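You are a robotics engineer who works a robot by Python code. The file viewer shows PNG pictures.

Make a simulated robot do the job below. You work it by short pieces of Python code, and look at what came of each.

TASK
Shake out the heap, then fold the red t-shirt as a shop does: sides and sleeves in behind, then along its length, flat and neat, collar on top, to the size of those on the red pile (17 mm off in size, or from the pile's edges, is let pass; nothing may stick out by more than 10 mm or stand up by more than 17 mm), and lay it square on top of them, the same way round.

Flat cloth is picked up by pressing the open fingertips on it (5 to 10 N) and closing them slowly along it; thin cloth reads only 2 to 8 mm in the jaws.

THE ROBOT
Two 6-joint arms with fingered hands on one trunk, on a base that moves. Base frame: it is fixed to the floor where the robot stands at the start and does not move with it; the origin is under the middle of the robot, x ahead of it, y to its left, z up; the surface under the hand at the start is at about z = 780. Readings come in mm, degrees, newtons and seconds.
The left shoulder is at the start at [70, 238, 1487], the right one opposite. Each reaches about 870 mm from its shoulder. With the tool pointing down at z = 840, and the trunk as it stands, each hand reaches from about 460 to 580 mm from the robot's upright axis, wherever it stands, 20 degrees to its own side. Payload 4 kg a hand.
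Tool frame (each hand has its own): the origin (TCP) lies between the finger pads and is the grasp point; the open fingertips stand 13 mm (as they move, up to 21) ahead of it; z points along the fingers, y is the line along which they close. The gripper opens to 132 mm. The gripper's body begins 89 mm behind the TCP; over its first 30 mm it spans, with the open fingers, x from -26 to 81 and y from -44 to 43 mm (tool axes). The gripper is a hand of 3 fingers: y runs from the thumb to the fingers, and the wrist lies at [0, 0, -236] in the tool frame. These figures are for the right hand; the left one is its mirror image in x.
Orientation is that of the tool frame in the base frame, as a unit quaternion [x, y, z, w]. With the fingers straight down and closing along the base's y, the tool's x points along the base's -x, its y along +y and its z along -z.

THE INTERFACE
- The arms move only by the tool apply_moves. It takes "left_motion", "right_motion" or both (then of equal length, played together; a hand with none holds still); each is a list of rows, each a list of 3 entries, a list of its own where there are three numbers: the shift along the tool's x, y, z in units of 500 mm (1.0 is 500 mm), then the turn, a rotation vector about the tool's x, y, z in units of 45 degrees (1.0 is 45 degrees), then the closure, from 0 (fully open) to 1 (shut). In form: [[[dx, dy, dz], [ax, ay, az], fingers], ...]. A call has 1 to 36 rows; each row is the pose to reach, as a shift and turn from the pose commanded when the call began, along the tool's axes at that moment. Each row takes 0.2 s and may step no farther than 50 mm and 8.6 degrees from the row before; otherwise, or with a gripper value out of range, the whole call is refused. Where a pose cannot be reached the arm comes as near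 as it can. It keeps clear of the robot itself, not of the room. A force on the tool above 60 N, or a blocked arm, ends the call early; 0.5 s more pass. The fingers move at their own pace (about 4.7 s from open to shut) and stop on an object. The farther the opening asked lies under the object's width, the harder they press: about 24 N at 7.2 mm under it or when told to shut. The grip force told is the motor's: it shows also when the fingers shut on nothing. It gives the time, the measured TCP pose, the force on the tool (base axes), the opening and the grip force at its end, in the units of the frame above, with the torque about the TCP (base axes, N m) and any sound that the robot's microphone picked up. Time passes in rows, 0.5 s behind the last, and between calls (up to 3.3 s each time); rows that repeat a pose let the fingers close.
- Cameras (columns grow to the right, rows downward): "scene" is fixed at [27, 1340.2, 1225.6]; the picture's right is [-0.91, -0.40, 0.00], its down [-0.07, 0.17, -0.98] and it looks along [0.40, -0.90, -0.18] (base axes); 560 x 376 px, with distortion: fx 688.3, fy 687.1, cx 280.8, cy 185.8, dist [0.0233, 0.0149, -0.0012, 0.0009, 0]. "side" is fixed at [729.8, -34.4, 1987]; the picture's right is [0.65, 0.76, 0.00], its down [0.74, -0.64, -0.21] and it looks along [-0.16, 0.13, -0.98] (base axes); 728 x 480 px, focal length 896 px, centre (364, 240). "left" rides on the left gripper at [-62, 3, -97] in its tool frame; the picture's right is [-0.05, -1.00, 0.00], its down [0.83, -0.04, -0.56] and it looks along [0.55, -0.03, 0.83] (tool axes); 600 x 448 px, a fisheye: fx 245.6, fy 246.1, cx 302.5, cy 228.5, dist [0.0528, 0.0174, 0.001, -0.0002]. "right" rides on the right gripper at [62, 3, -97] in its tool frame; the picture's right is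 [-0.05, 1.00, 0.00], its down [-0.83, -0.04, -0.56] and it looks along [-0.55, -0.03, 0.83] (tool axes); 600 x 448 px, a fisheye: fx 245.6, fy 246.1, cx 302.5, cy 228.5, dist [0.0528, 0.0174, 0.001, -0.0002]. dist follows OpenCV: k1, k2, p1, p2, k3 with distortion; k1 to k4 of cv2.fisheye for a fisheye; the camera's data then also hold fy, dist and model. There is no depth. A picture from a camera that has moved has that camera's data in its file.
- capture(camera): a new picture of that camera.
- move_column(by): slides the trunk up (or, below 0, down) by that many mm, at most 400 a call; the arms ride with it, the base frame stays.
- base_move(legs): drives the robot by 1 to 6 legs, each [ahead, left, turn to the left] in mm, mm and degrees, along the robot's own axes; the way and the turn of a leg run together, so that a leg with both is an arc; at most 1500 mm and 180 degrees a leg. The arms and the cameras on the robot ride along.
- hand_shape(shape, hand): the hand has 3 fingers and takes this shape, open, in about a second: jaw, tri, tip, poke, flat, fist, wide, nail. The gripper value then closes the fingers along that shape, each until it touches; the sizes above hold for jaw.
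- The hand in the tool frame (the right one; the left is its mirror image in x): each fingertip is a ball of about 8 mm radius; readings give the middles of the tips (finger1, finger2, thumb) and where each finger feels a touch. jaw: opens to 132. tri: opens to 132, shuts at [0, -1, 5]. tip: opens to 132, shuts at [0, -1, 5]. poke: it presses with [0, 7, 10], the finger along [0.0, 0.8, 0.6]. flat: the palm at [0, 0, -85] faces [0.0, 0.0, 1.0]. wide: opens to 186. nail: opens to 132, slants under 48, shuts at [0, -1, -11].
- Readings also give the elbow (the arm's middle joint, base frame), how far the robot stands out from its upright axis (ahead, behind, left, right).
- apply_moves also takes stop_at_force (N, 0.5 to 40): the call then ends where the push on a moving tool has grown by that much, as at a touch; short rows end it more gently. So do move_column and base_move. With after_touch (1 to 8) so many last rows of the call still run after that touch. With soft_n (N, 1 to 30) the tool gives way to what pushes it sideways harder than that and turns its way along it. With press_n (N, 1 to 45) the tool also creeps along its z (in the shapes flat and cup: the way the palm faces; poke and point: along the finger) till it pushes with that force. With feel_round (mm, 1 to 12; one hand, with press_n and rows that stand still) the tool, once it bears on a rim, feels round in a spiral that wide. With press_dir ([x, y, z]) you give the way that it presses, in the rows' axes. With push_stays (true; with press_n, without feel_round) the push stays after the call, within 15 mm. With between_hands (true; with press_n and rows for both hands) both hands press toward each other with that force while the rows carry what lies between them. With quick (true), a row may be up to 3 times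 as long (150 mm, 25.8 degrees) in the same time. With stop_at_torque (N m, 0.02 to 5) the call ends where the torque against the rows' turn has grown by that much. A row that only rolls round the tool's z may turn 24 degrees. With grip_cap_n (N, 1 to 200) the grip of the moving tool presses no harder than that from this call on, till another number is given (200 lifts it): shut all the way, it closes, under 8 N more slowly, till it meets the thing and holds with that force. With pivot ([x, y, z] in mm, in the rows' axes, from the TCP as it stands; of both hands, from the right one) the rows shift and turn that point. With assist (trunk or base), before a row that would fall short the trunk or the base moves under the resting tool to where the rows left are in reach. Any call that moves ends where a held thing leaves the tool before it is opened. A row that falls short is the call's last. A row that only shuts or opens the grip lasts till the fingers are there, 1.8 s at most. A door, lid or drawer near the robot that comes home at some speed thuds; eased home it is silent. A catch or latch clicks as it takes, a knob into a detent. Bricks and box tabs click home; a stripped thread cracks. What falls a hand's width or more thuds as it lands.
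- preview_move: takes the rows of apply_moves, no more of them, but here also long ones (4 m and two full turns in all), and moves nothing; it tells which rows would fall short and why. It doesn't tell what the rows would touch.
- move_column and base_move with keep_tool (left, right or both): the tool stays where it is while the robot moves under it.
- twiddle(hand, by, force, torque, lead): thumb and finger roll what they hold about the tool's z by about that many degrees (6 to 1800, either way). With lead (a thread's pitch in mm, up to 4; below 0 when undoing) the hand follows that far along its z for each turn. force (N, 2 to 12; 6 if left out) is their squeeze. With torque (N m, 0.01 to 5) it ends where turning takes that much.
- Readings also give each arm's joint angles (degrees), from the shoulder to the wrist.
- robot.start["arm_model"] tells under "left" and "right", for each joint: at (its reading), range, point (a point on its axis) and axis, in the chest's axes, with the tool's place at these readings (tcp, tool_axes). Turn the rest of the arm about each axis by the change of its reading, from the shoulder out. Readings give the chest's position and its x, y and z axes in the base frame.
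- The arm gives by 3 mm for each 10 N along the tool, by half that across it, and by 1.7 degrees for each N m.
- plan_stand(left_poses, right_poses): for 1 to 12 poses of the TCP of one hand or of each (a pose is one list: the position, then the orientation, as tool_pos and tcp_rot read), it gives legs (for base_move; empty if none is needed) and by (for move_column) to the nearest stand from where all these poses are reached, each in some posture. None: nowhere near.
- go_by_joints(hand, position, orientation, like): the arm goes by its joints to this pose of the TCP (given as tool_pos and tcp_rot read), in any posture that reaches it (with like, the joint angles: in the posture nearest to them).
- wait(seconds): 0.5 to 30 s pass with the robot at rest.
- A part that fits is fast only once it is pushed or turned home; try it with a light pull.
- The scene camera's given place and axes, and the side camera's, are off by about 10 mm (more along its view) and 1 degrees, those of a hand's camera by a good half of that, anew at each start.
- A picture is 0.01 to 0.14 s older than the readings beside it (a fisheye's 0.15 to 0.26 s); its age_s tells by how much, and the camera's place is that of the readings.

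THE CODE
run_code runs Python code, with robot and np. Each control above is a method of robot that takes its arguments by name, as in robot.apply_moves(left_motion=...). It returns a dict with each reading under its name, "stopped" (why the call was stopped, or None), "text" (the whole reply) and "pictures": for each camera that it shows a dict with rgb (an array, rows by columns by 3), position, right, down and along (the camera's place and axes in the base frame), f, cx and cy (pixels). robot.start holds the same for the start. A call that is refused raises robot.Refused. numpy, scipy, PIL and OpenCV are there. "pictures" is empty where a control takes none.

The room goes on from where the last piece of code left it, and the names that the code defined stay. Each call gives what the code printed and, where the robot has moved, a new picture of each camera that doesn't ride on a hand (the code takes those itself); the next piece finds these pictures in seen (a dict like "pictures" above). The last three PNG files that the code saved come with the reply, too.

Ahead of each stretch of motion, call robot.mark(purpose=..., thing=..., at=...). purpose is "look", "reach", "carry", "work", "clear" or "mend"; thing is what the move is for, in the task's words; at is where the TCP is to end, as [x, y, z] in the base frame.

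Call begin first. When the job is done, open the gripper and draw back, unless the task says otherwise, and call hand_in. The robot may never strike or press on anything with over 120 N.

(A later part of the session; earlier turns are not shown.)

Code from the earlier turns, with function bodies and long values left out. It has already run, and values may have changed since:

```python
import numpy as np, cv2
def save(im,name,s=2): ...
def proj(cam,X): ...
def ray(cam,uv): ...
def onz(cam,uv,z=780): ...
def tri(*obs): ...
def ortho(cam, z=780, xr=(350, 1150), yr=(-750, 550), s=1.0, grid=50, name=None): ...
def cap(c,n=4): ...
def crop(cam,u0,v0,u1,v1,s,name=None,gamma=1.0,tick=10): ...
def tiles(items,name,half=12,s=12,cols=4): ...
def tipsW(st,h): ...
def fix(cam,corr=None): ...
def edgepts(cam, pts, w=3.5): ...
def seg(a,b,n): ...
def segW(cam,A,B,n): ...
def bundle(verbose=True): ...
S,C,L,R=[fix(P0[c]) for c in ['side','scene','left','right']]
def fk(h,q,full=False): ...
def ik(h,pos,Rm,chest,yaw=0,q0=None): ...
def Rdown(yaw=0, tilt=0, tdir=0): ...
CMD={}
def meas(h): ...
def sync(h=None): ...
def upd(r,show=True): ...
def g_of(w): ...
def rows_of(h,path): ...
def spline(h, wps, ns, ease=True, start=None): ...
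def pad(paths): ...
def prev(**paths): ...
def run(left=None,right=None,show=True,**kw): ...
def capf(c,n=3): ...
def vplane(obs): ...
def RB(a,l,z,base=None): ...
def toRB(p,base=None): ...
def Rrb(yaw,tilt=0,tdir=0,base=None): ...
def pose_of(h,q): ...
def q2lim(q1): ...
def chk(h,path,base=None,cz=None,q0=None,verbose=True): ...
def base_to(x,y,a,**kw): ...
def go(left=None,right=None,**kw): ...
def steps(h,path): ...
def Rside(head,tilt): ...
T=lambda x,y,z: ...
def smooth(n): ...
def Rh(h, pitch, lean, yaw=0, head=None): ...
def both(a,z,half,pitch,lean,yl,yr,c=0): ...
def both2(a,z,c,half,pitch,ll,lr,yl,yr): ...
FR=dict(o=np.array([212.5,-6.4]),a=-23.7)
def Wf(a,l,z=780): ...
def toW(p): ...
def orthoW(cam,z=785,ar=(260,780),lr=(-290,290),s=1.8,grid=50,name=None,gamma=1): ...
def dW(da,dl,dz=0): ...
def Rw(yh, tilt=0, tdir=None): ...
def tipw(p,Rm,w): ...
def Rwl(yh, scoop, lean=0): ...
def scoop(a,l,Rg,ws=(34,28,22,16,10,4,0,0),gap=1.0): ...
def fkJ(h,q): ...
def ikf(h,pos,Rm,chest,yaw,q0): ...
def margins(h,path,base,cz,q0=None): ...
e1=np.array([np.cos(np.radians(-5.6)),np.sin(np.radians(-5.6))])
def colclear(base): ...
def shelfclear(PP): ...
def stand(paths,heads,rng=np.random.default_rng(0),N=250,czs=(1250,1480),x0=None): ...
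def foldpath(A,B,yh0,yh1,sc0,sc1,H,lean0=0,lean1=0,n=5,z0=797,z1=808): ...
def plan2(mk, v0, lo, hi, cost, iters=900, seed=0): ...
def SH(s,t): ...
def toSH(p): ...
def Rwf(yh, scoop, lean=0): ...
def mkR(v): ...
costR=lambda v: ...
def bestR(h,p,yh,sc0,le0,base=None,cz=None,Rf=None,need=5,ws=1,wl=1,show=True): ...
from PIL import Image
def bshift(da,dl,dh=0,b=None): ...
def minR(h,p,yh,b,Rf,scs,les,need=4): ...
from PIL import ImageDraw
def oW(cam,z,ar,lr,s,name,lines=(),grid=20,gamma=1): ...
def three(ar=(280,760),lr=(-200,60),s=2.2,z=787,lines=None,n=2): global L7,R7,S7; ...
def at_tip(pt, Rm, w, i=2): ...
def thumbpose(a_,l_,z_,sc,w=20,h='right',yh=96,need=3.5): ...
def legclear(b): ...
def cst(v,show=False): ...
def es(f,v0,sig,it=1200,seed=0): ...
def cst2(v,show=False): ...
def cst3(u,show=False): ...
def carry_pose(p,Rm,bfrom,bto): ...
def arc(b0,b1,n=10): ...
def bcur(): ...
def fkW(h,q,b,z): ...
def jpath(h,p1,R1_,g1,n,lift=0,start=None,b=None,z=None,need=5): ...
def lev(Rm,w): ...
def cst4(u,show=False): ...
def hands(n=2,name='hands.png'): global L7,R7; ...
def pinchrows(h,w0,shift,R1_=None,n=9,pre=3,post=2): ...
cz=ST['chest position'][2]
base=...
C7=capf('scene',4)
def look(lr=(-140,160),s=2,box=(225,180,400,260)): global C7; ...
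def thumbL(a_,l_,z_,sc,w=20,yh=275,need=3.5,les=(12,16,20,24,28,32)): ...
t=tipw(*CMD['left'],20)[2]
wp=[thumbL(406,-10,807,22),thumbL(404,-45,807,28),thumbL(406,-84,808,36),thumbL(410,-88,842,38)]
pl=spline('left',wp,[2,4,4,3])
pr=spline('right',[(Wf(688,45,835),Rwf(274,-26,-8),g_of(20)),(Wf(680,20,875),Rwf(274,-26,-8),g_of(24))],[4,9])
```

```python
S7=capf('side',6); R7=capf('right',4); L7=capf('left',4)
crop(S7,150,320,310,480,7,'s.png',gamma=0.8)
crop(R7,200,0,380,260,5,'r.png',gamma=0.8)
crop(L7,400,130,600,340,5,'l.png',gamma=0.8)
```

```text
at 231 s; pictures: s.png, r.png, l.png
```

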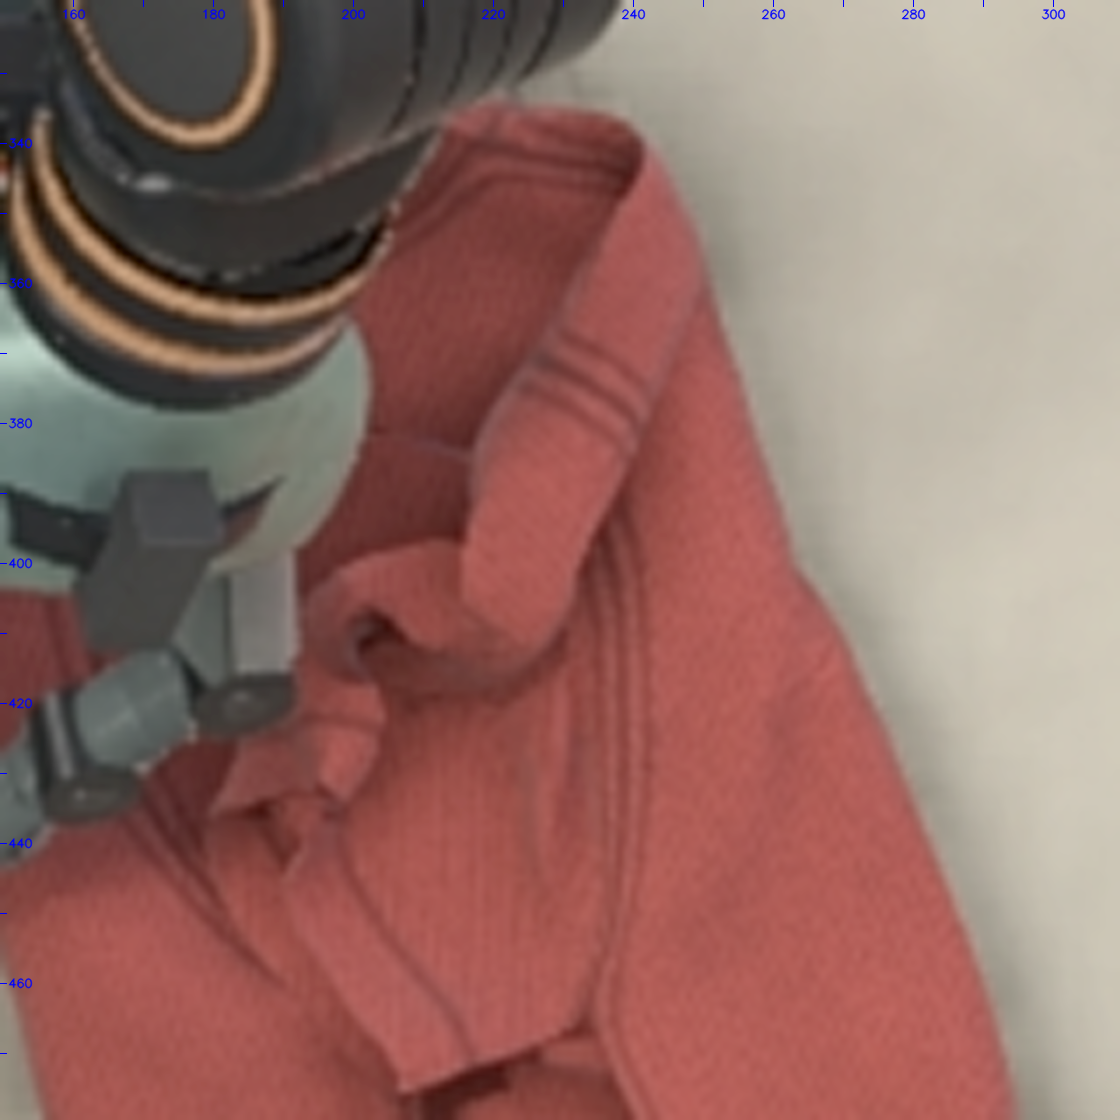

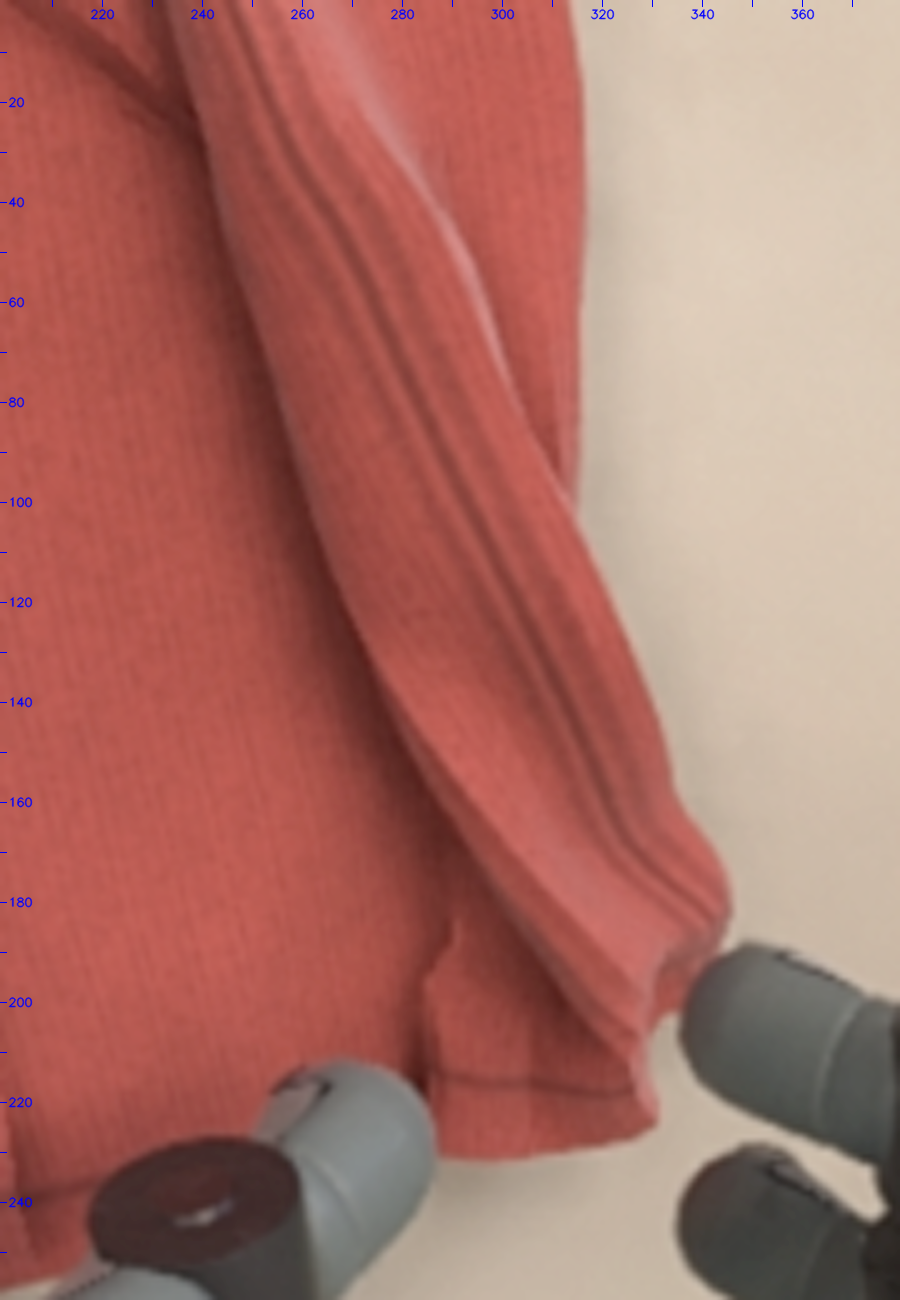

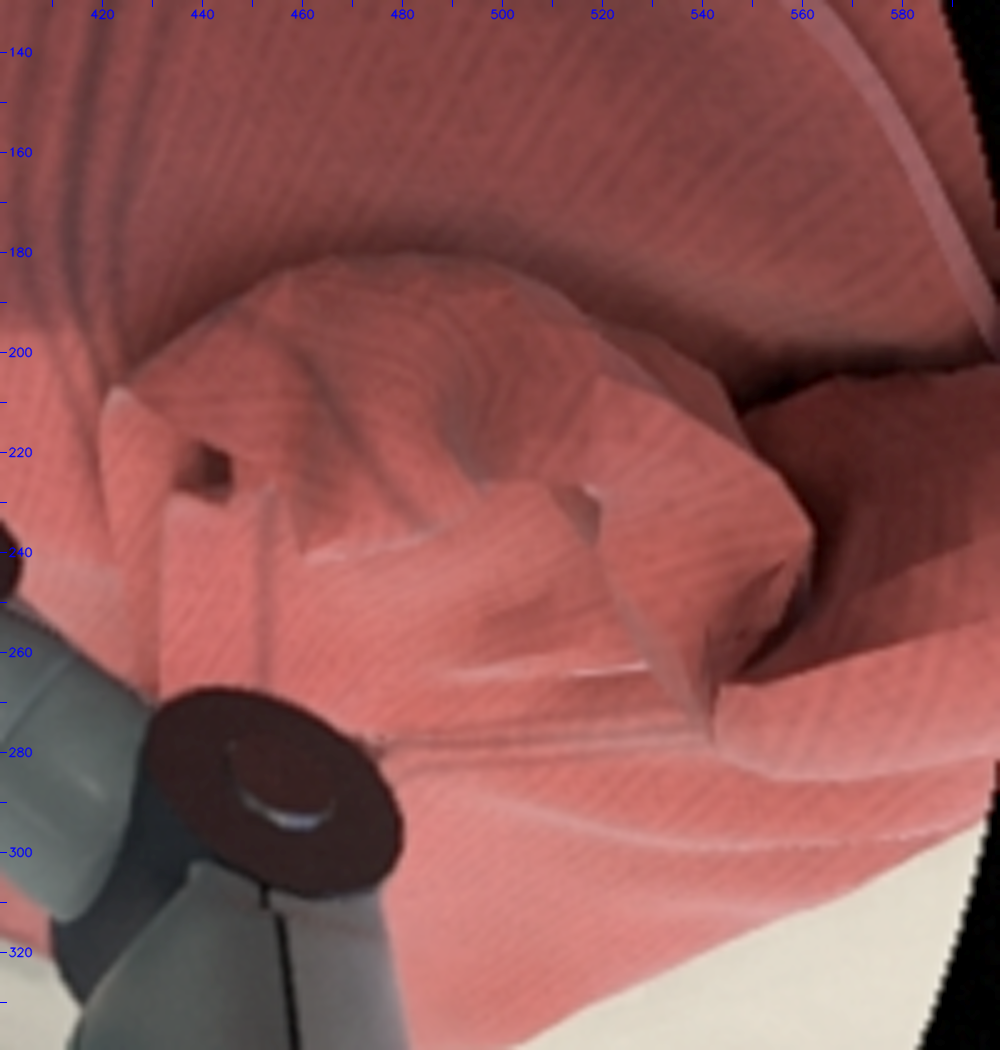

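```python
wp=[thumbL(412,-10,842,26),thumbL(404,32,822,16),thumbL(398,26,805,16),thumbL(376,-8,805,20,les=(16,20,24,28,32,36)),thumbL(354,-42,805,26,les=(20,24,28,32,36)),thumbL(356,-48,836,28,les=(24,28,32,36,40))]
robot.mark(purpose='mend',thing='turned-back edge of the left sleeve',at=wp[-1][0].round().tolist())
pl=spline('left',wp,[4,3,2,4,4,3])
print(margins('left',pl,base,cz)[0].round()); prev(left=pl)
r=go(left=pl)
look()
```

```text
26 24 [409. -26.] 853.0
16 16 [403.  15.] 830.0
16 16 [397.   9.] 813.0
20 16 [375. -25.] 814.0
26 20 [351. -58.] 816.0
28 24 [352. -63.] 847.0
[ 7.  8.  8.  8.  7.  6.  4.  5.  7.  6.  6.  6.  6.  7.  9. 10. 11. 12.
 12. 12.]
left 20 max step (21.7, 4.7)
every row is in reach
left fingertips at the last pose, as now bent (base frame): [[493.0, -219.0, 845.0], [513.0, -226.0, 855.0], [520.0, -194.0, 835.0]]
t 235.0 stopped: None base [222.6, -424.5, 15.9] chest [226.4, -423.1, 1248.8]
  left [509.4, -205.8, 847.4] F [-2.0, -0.3, -0.1] w 19.7 gf 0.0 q [-13, 12, 0, 128, 49, -104, -111]
  right [842.5, -261.8, 875.0] F [-0.7, -0.2, -0.3] w 22.6 gf 0.1 q [40, -15, 0, 66, 12, -93, -42]
at 235 s; pictures: scene, side, o.png, hands.png, c.png
```

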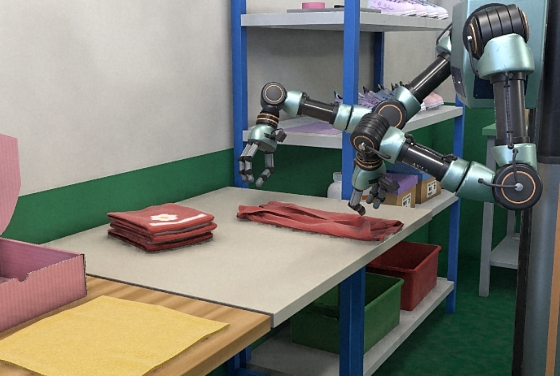

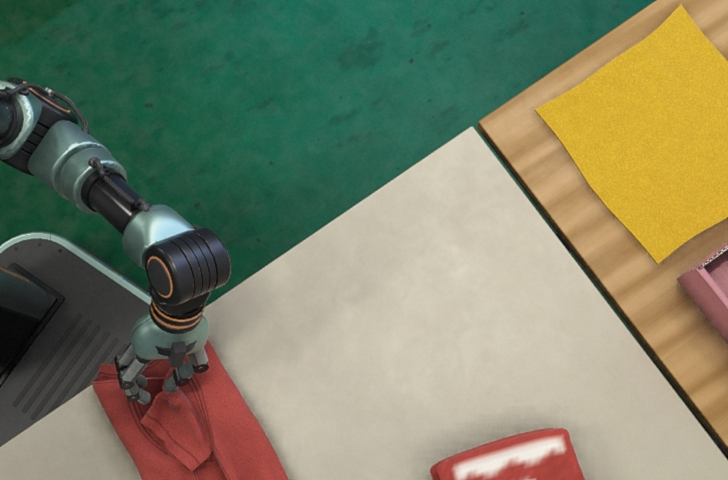

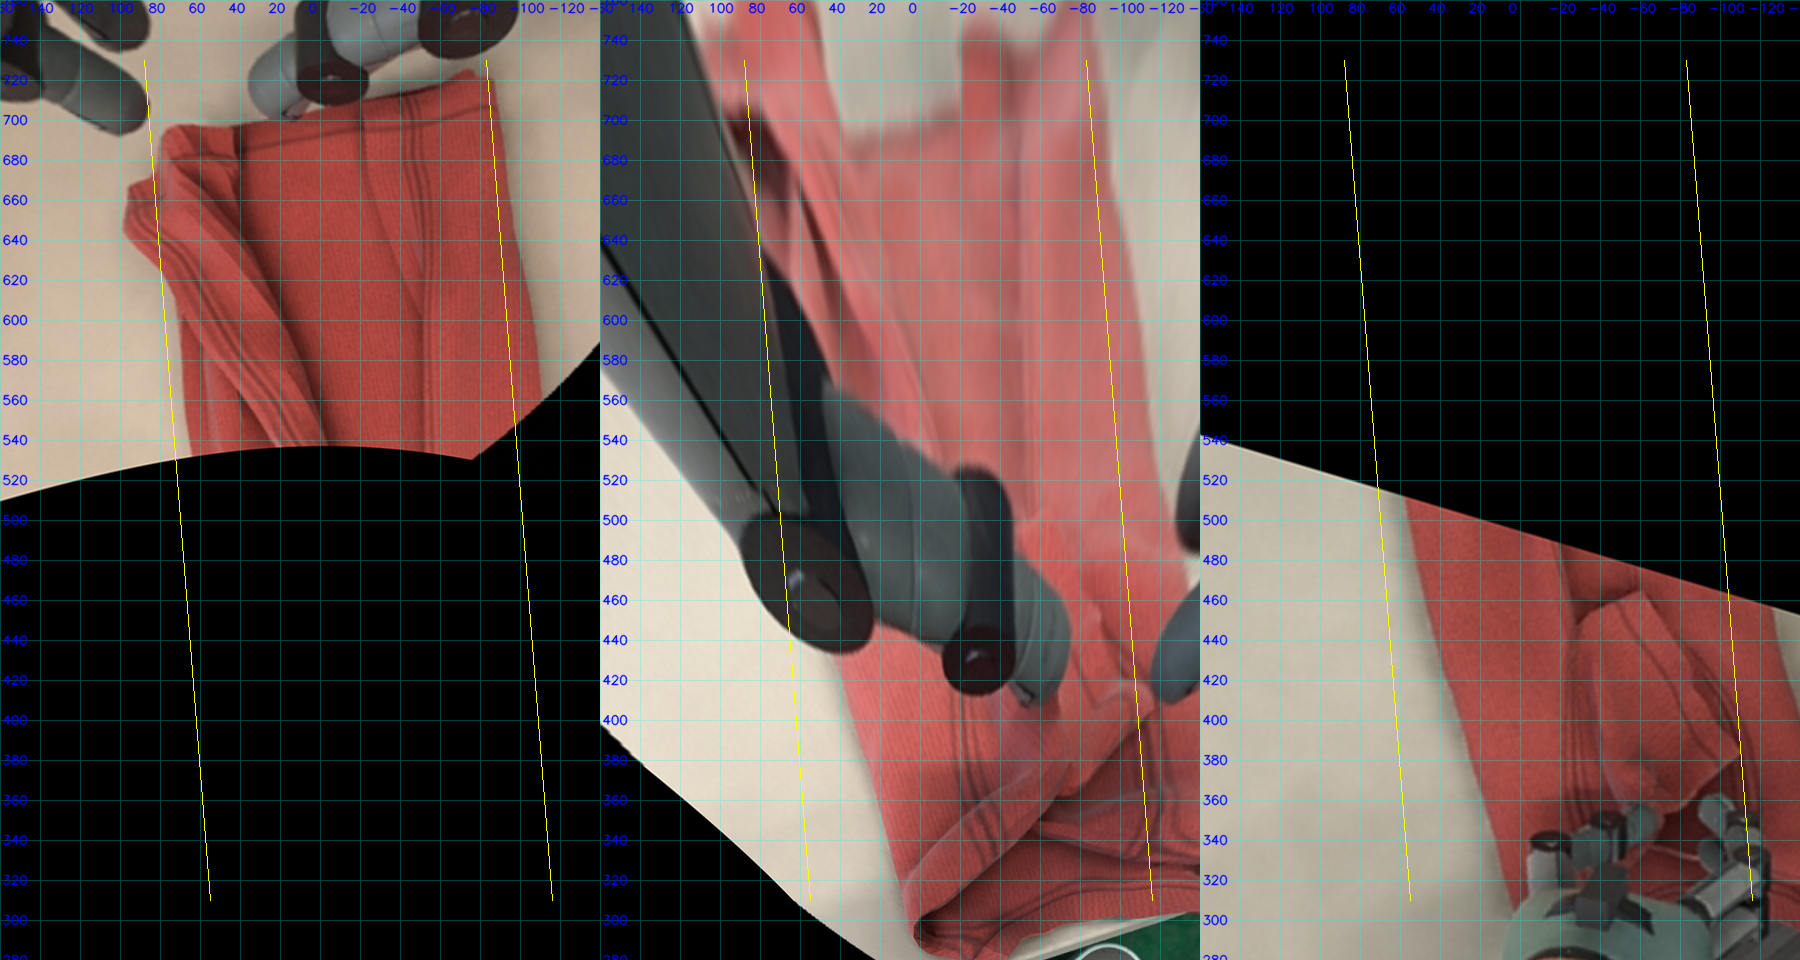

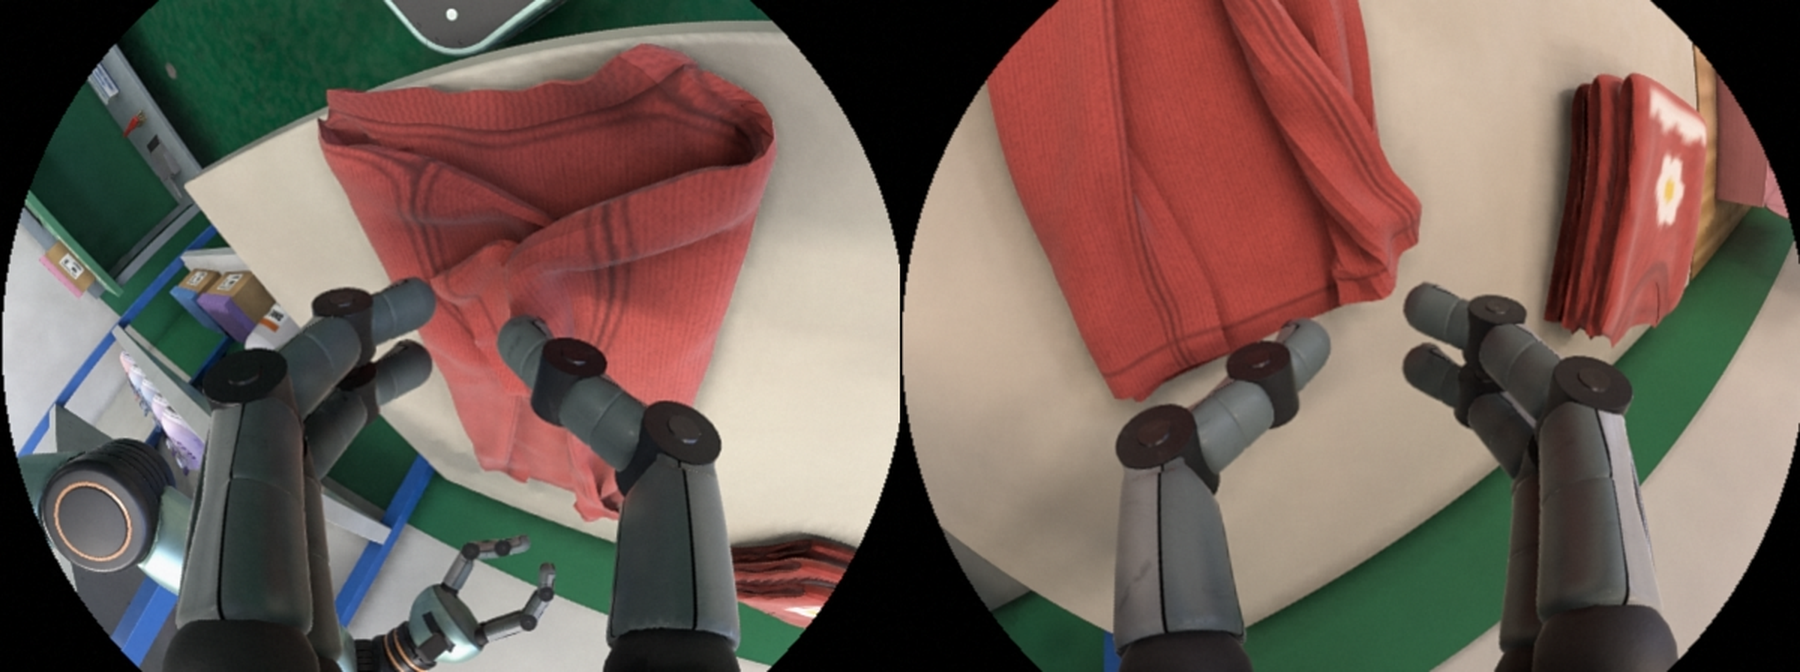

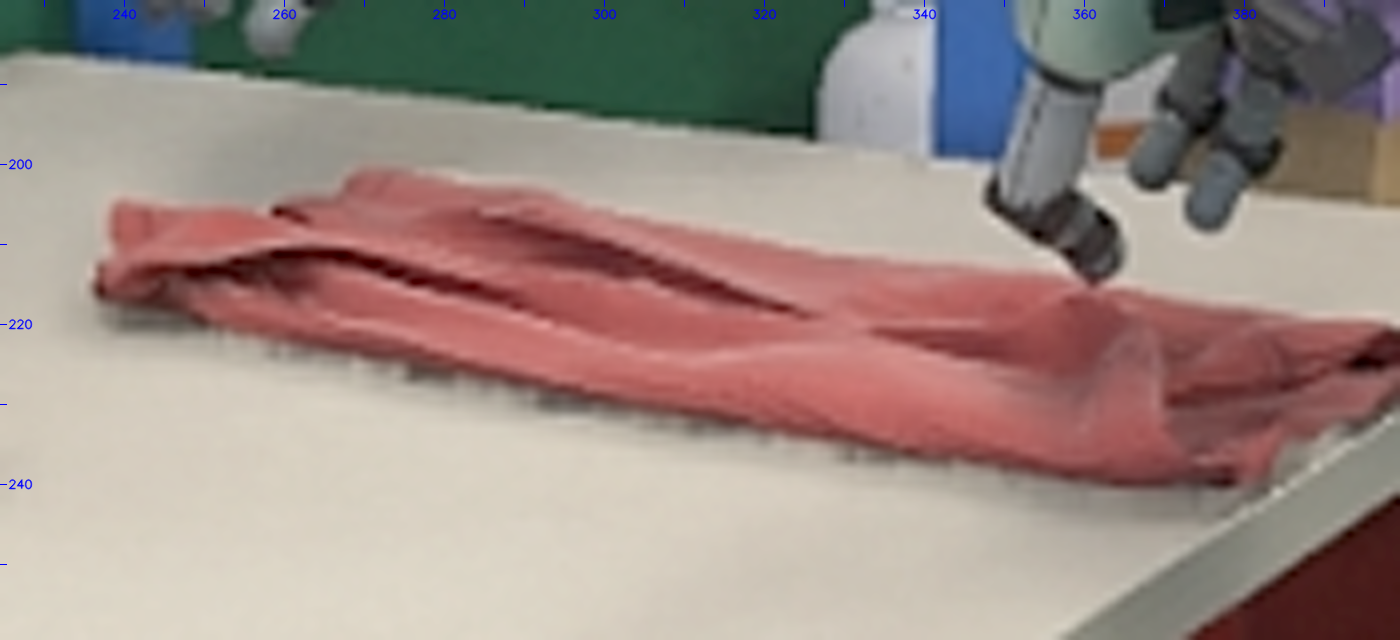

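```python
L8=capf('left',4); R8=capf('right',4); S8=capf('side',4); C8=capf('scene',4)
oW(L8,792,(250,480),(-200,60),4,'a.png',[[(263-0.325*l_,l_) for l_ in (-200,60)]])
oW(S8,792,(250,520),(-200,80),3.6,'b.png',[[(263-0.325*l_,l_) for l_ in (-200,60)]])
# table far edge from the scene camera and the first right-hand picture
for uv in ((0,246),(100,219),(227,186)): print('scene',uv,onz(C8,uv,780).round())
for uv in ((200,338),(280,345),(330,345),(420,338)): print('R',uv,onz(R,uv,780).round(), (onz(R,uv,780)[:2]@e1).round())
```

```text
scene (0, 246) [1237.  236.  780.]
scene (100, 219) [1190.  -55.  780.]
scene (227, 186) [1093. -569.  780.]
R (200, 338) [1112. -450.  780.] 1151.0
R (280, 345) [1132. -228.  780.] 1149.0
R (330, 345) [1138.  -95.  780.] 1142.0
R (420, 338) [1145.  158.  780.] 1124.0
at 235 s; pictures: a.png, b.png
```

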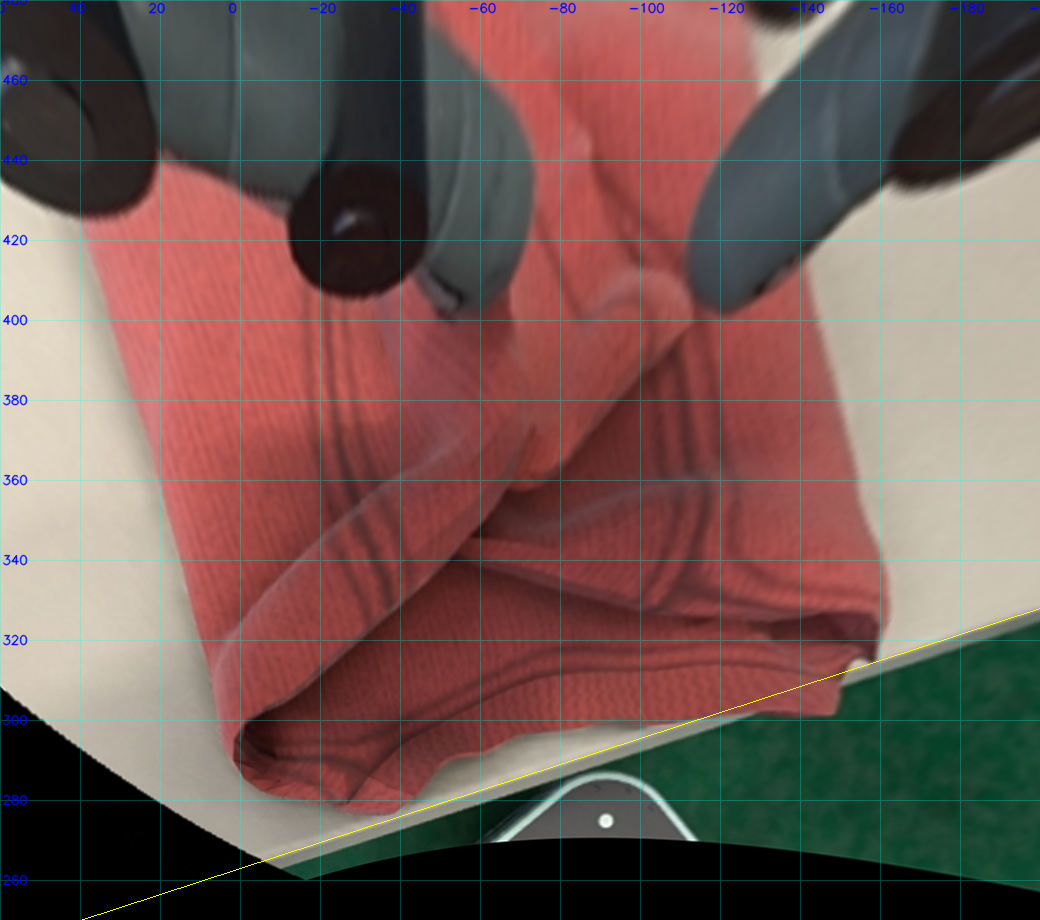

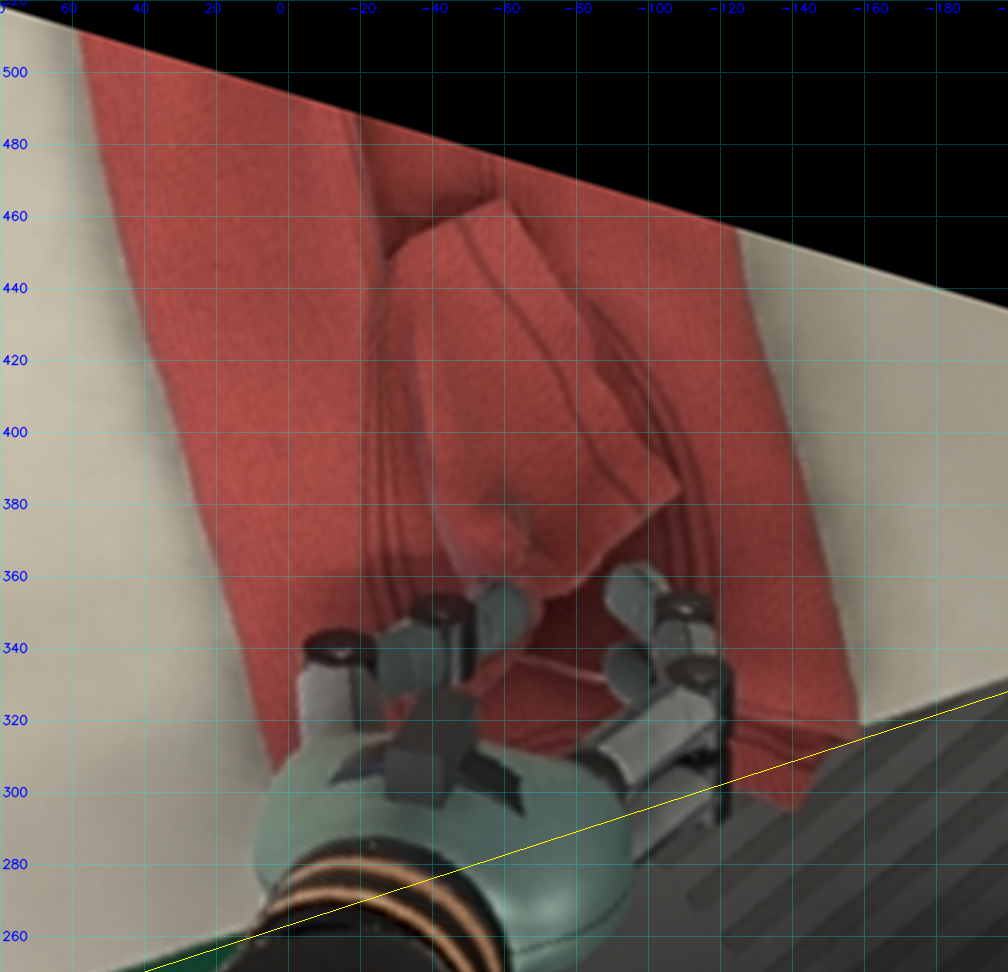

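```python
im=crop(C8,225,185,410,255,8,'c.png',gamma=0.8)
im=Image.open('c.png').convert('RGB'); d=ImageDraw.Draw(im)
def P2(cam,p):
    uv=np.array(proj(cam,np.array(p))).ravel(); return uv
for (a_,l_) in ((290,0),(345,-45),(385,-105),(400,28),(480,48),(560,63),(650,92),(690,76),(700,-86),(560,-106),(400,-138)):
    pts=[(P2(C8,Wf(a_,l_,z_))-[225,185]+0.5)*8 for z_ in (780,790,800,810,820)]
    for k_,p_ in enumerate(pts): d.line([(p_[0]-5,p_[1]),(p_[0]+5,p_[1])],fill=(255,255,0) if k_%2==0 else (0,255,255))
    d.text((pts[0][0]-18,pts[0][1]+4),f'{a_},{l_}',fill=(0,0,0))
im.save('c.png')
crop(L8,200,20,530,300,4,'l.png',gamma=0.8)
```

```text
at 235 s; pictures: c.png, l.png
```

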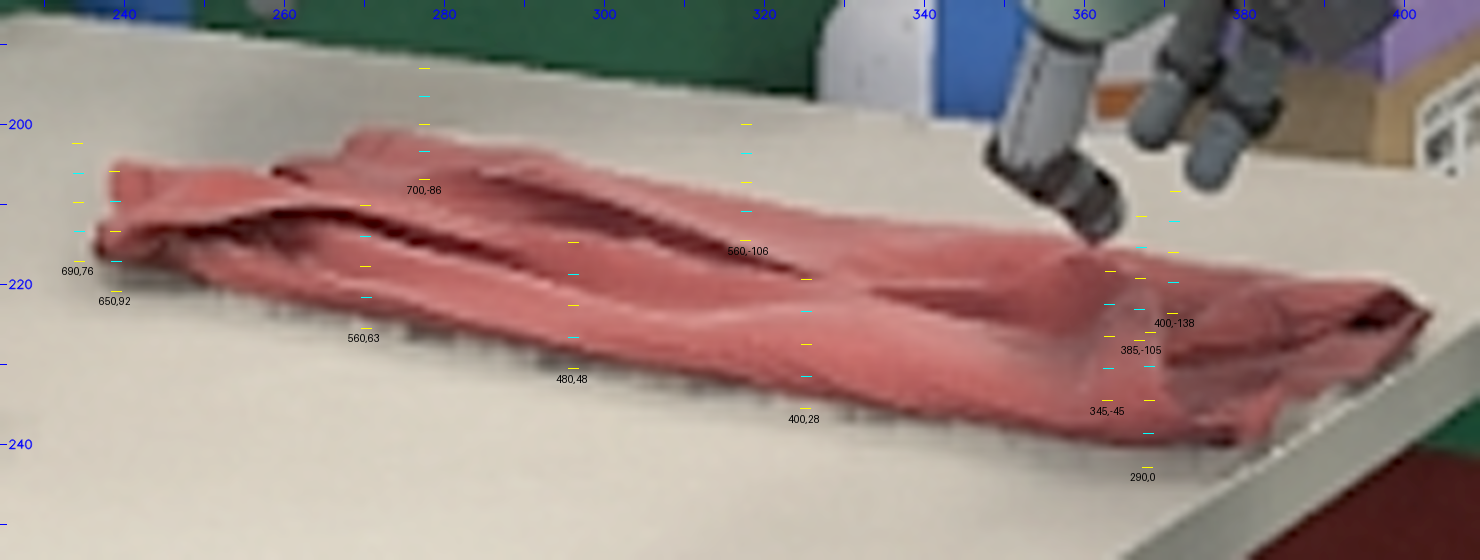

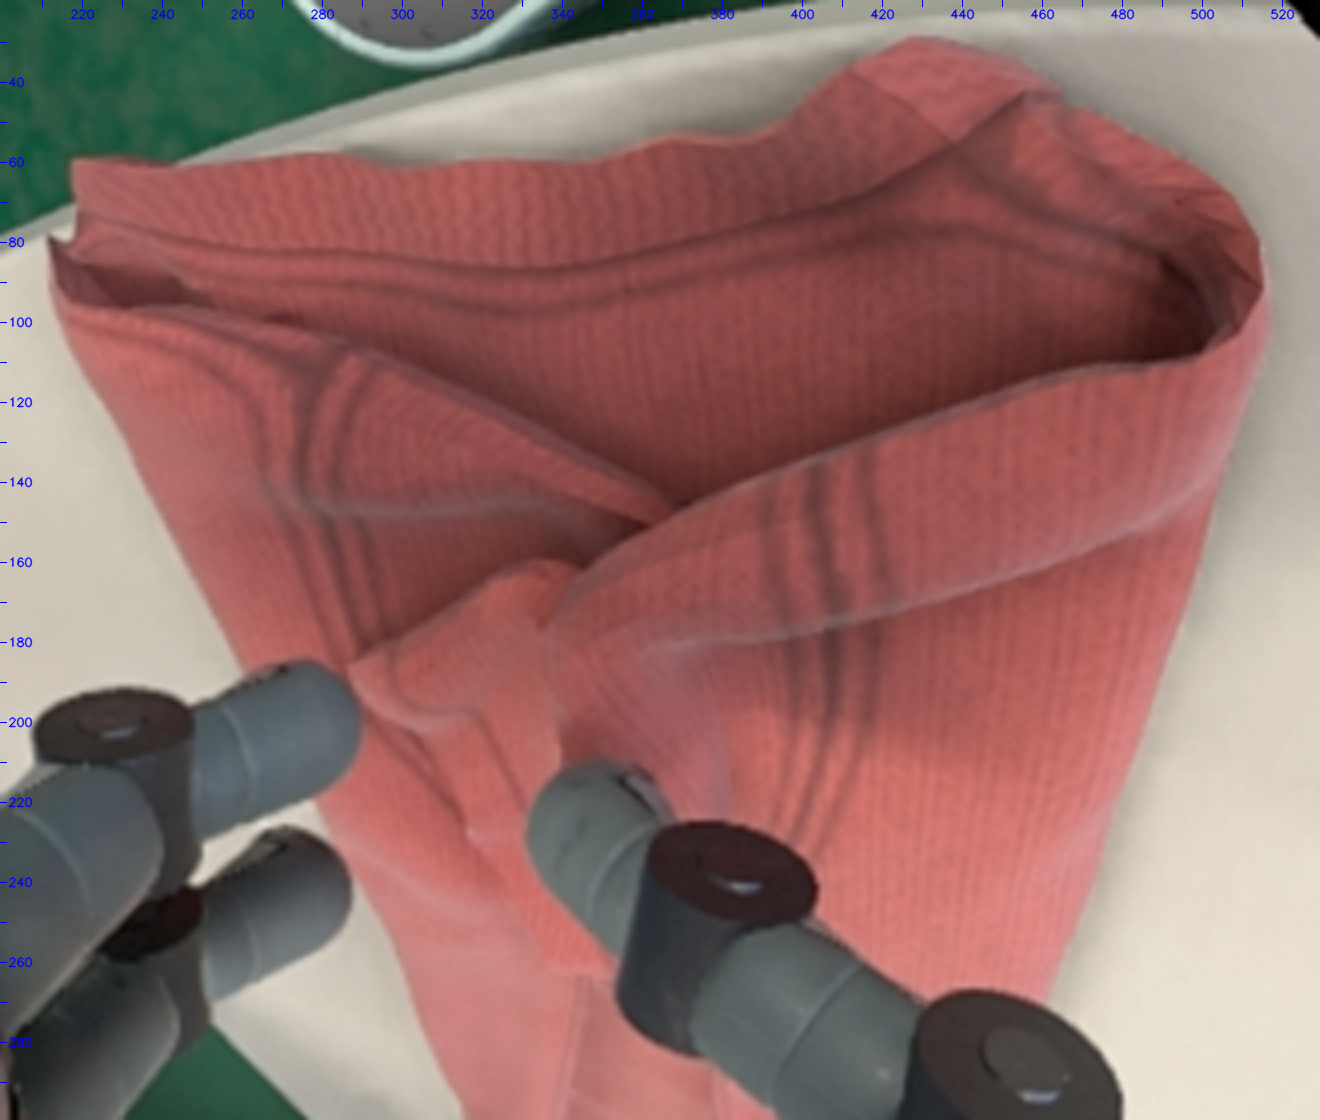

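```python
wp=[thumbL(358,-46,820,26,les=(20,24,28)),thumbL(344,-52,801,26,les=(20,24,28)),thumbL(342,-52,812,26,les=(20,24,28)),thumbL(360,-35,850,26,les=(24,28,32))]
robot.mark(purpose='mend',thing='standing edge of the left sleeve, patted flat',at=wp[1][0].round().tolist())
pl=spline('left',wp[:2],[2,3]); pl=pl+spline('left',wp[2:],[2,3],start=pl[-1])
r=go(left=pl)
look(lr=(-180,120),box=(225,185,410,255))
```

```text
26 20 [355. -62.] 831.0
26 20 [341. -68.] 812.0
26 20 [339. -68.] 823.0
26 24 [357. -51.] 861.0
t 237.6 stopped: None base [222.6, -424.5, 15.9] chest [226.3, -423.3, 1248.8]
  left [518.6, -196.5, 860.8] F [-2.1, -0.4, 0.0] w 19.7 gf 0.0 q [-11, 13, 0, 129, 49, -104, -108]
  right [842.4, -262.0, 875.2] F [-1.0, -0.3, -0.4] w 22.6 gf 0.0 q [40, -15, 0, 66, 12, -93, -42]
at 238 s; pictures: scene, side, o.png, hands.png, c.png
```

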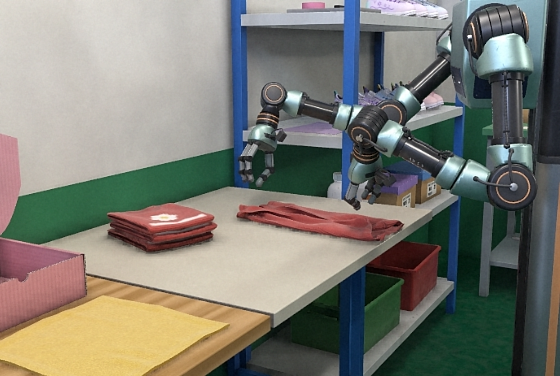

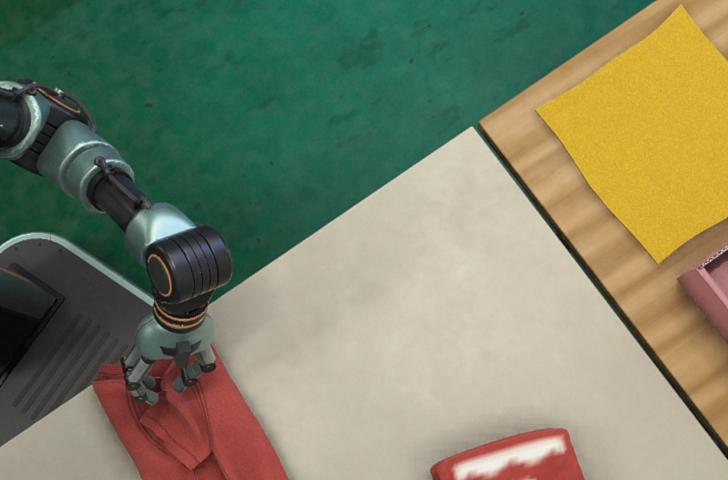

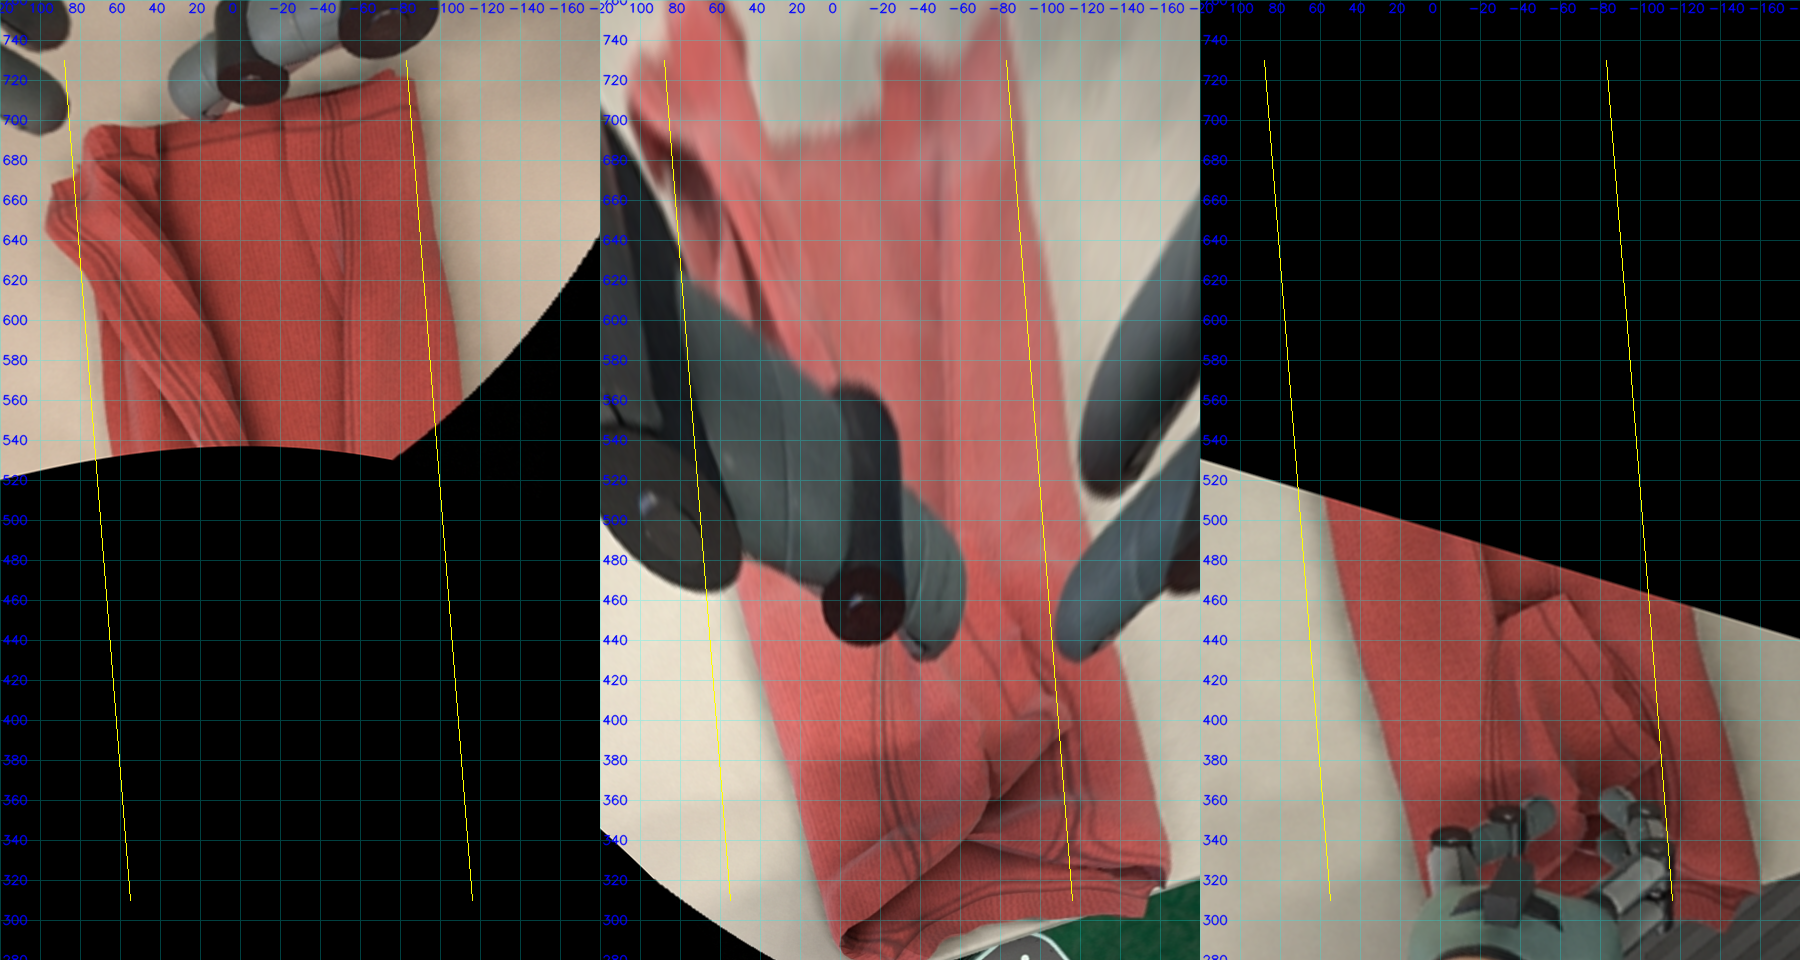

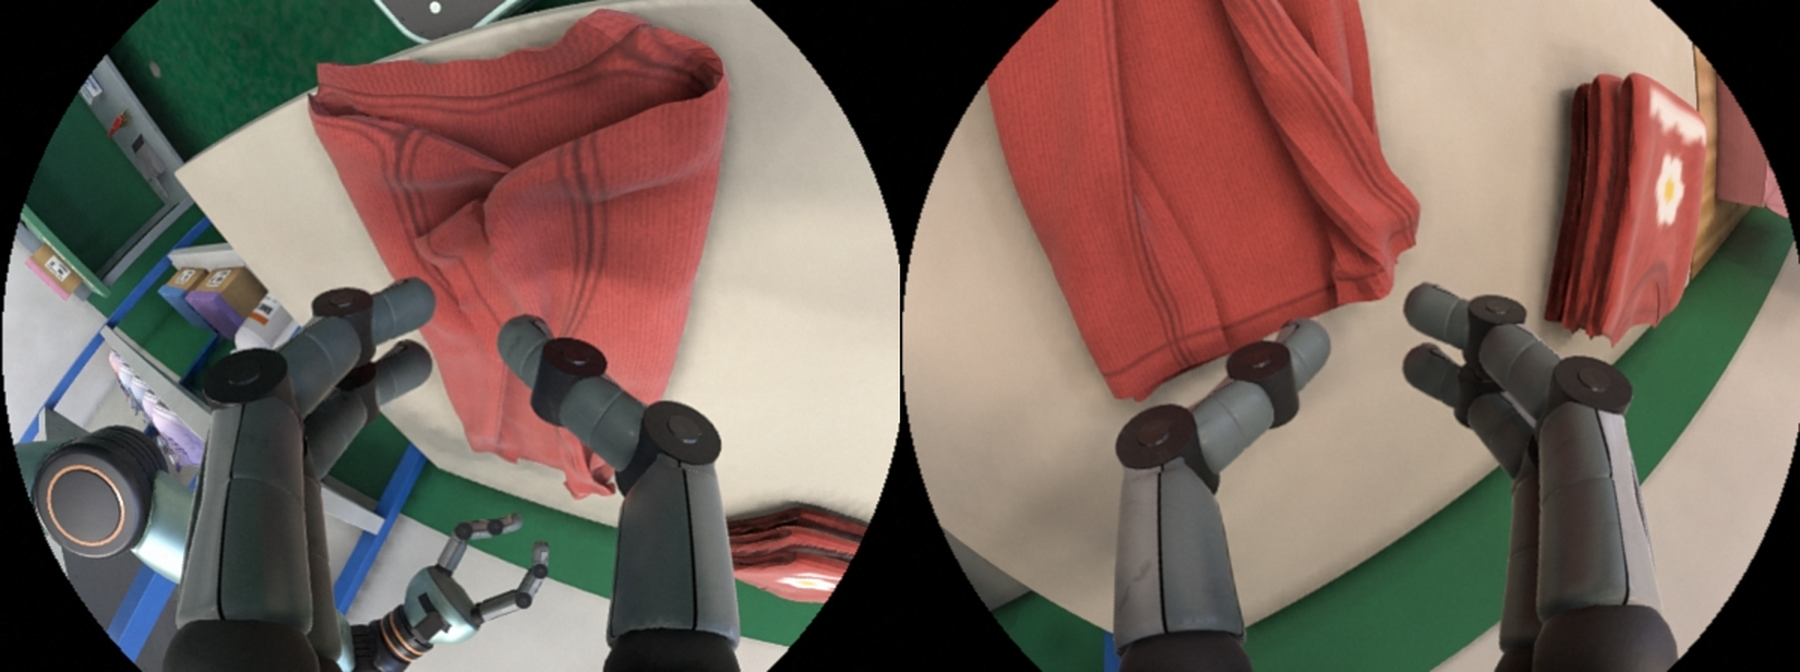

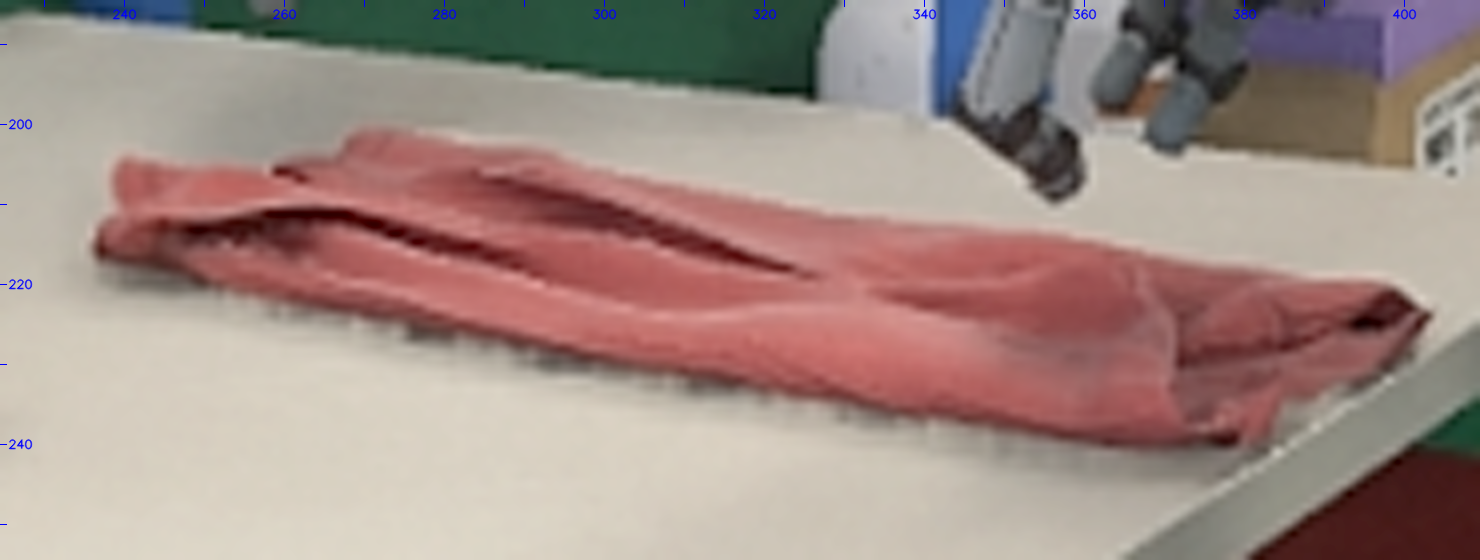

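```python
def Rs(h,th,lam=0,rho=0,psi=11.):
    a=np.radians(psi+FR['a']); es_=np.array([np.cos(a),np.sin(a),0]); o=np.array([-np.sin(a),np.cos(a),0])*(1 if h=='left' else -1); ez=np.array([0,0,1.])
    th,lam,rho=np.radians([th,lam,rho]); d=-np.sin(th)*o-np.cos(th)*ez
    z=np.sin(lam)*es_+np.cos(lam)*d; y0=np.cos(th)*o-np.sin(th)*ez; n=np.cos(lam)*es_-np.sin(lam)*d
    y=np.cos(rho)*y0+np.sin(rho)*n
    return np.column_stack([np.cross(y,z),y,z])
def standW(a_,l_,psi): p=Wf(a_,l_,0); return np.array([p[0],p[1],psi+FR['a']])
def mm(h,poses,b,z): 
    m,PP,Q=margins(h,[(p,Rm,1) for p,Rm in poses],b,z); return m,PP,Q
posesA={'left':[(Wf(655,104,800),Rs('left',30,0,0,8)),(Wf(686,-5,814),Rs('left',30,0,0,8)),(Wf(672,62,798),Rs('left',10,0,0,8)),(Wf(645,62,870),Rs('left',50,0,30)),(Wf(585,52,930),Rs('left',72,0,62))],
        'right':[(Wf(640,-35,798),Rs('right',25,0,0,8)),(Wf(696,-72,798),Rs('right',10,0,0,8)),(Wf(668,-78,870),Rs('right',50,0,30)),(Wf(612,-90,930),Rs('right',72,0,62))]}
for d in (570,600,630):
  for z_ in (1249,1300):
    b=standW(686-d*np.cos(np.radians(11)),-5-d*np.sin(np.radians(11)),11)
    o={h:mm(h,posesA[h],b,z_) for h in posesA}
    print(d,z_,b.round(),o['left'][0].round(),o['right'][0].round(),'shelf',round(shelfclear(o['right'][1])),'leg',round(legclear(b)))
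print(o['right'][2].round()); print(o['right'][1][:,4].round())
```

```text
570 1249 [ 283. -161.  -13.] [16. -1. -6. 15. 21.] [-20.  -8.  15.  21.] shelf -49 leg 147
570 1300 [ 283. -161.  -13.] [24.  3. -2. 21. 22.] [-15.  -5.  21.  22.] shelf -49 leg 147
600 1249 [ 253. -155.  -13.] [20.  9.  5. 17. 20.] [-10.   2.  17.  20.] shelf -49 leg 174
600 1300 [ 253. -155.  -13.] [25. 14.  9. 23. 22.] [-6.  6. 23. 22.] shelf -49 leg 174
630 1249 [ 224. -148.  -13.] [22. 11. 16. 20. 20.] [-1. 13. 20. 20.] shelf -49 leg 203
630 1300 [ 224. -148.  -13.] [  3. -27. -11.  26.  22.] [ 4.  3. 26. 22.] shelf -49 leg 203
[[ 33. -13.   0.  53.  14. -83.  99.]
 [ 51. -12.   0.  25.   2. -75. 102.]
 [ 37.   1.   0.  50.  51. -89.  58.]
 [ 24.   7.   0.  67.  78. -93.  29.]]
[[ 757. -392. 1012.]
 [ 810. -392. 1031.]
 [ 753. -523. 1022.]
 [ 687. -554. 1003.]]
at 238 s; pictures: none, as the robot has not moved
```

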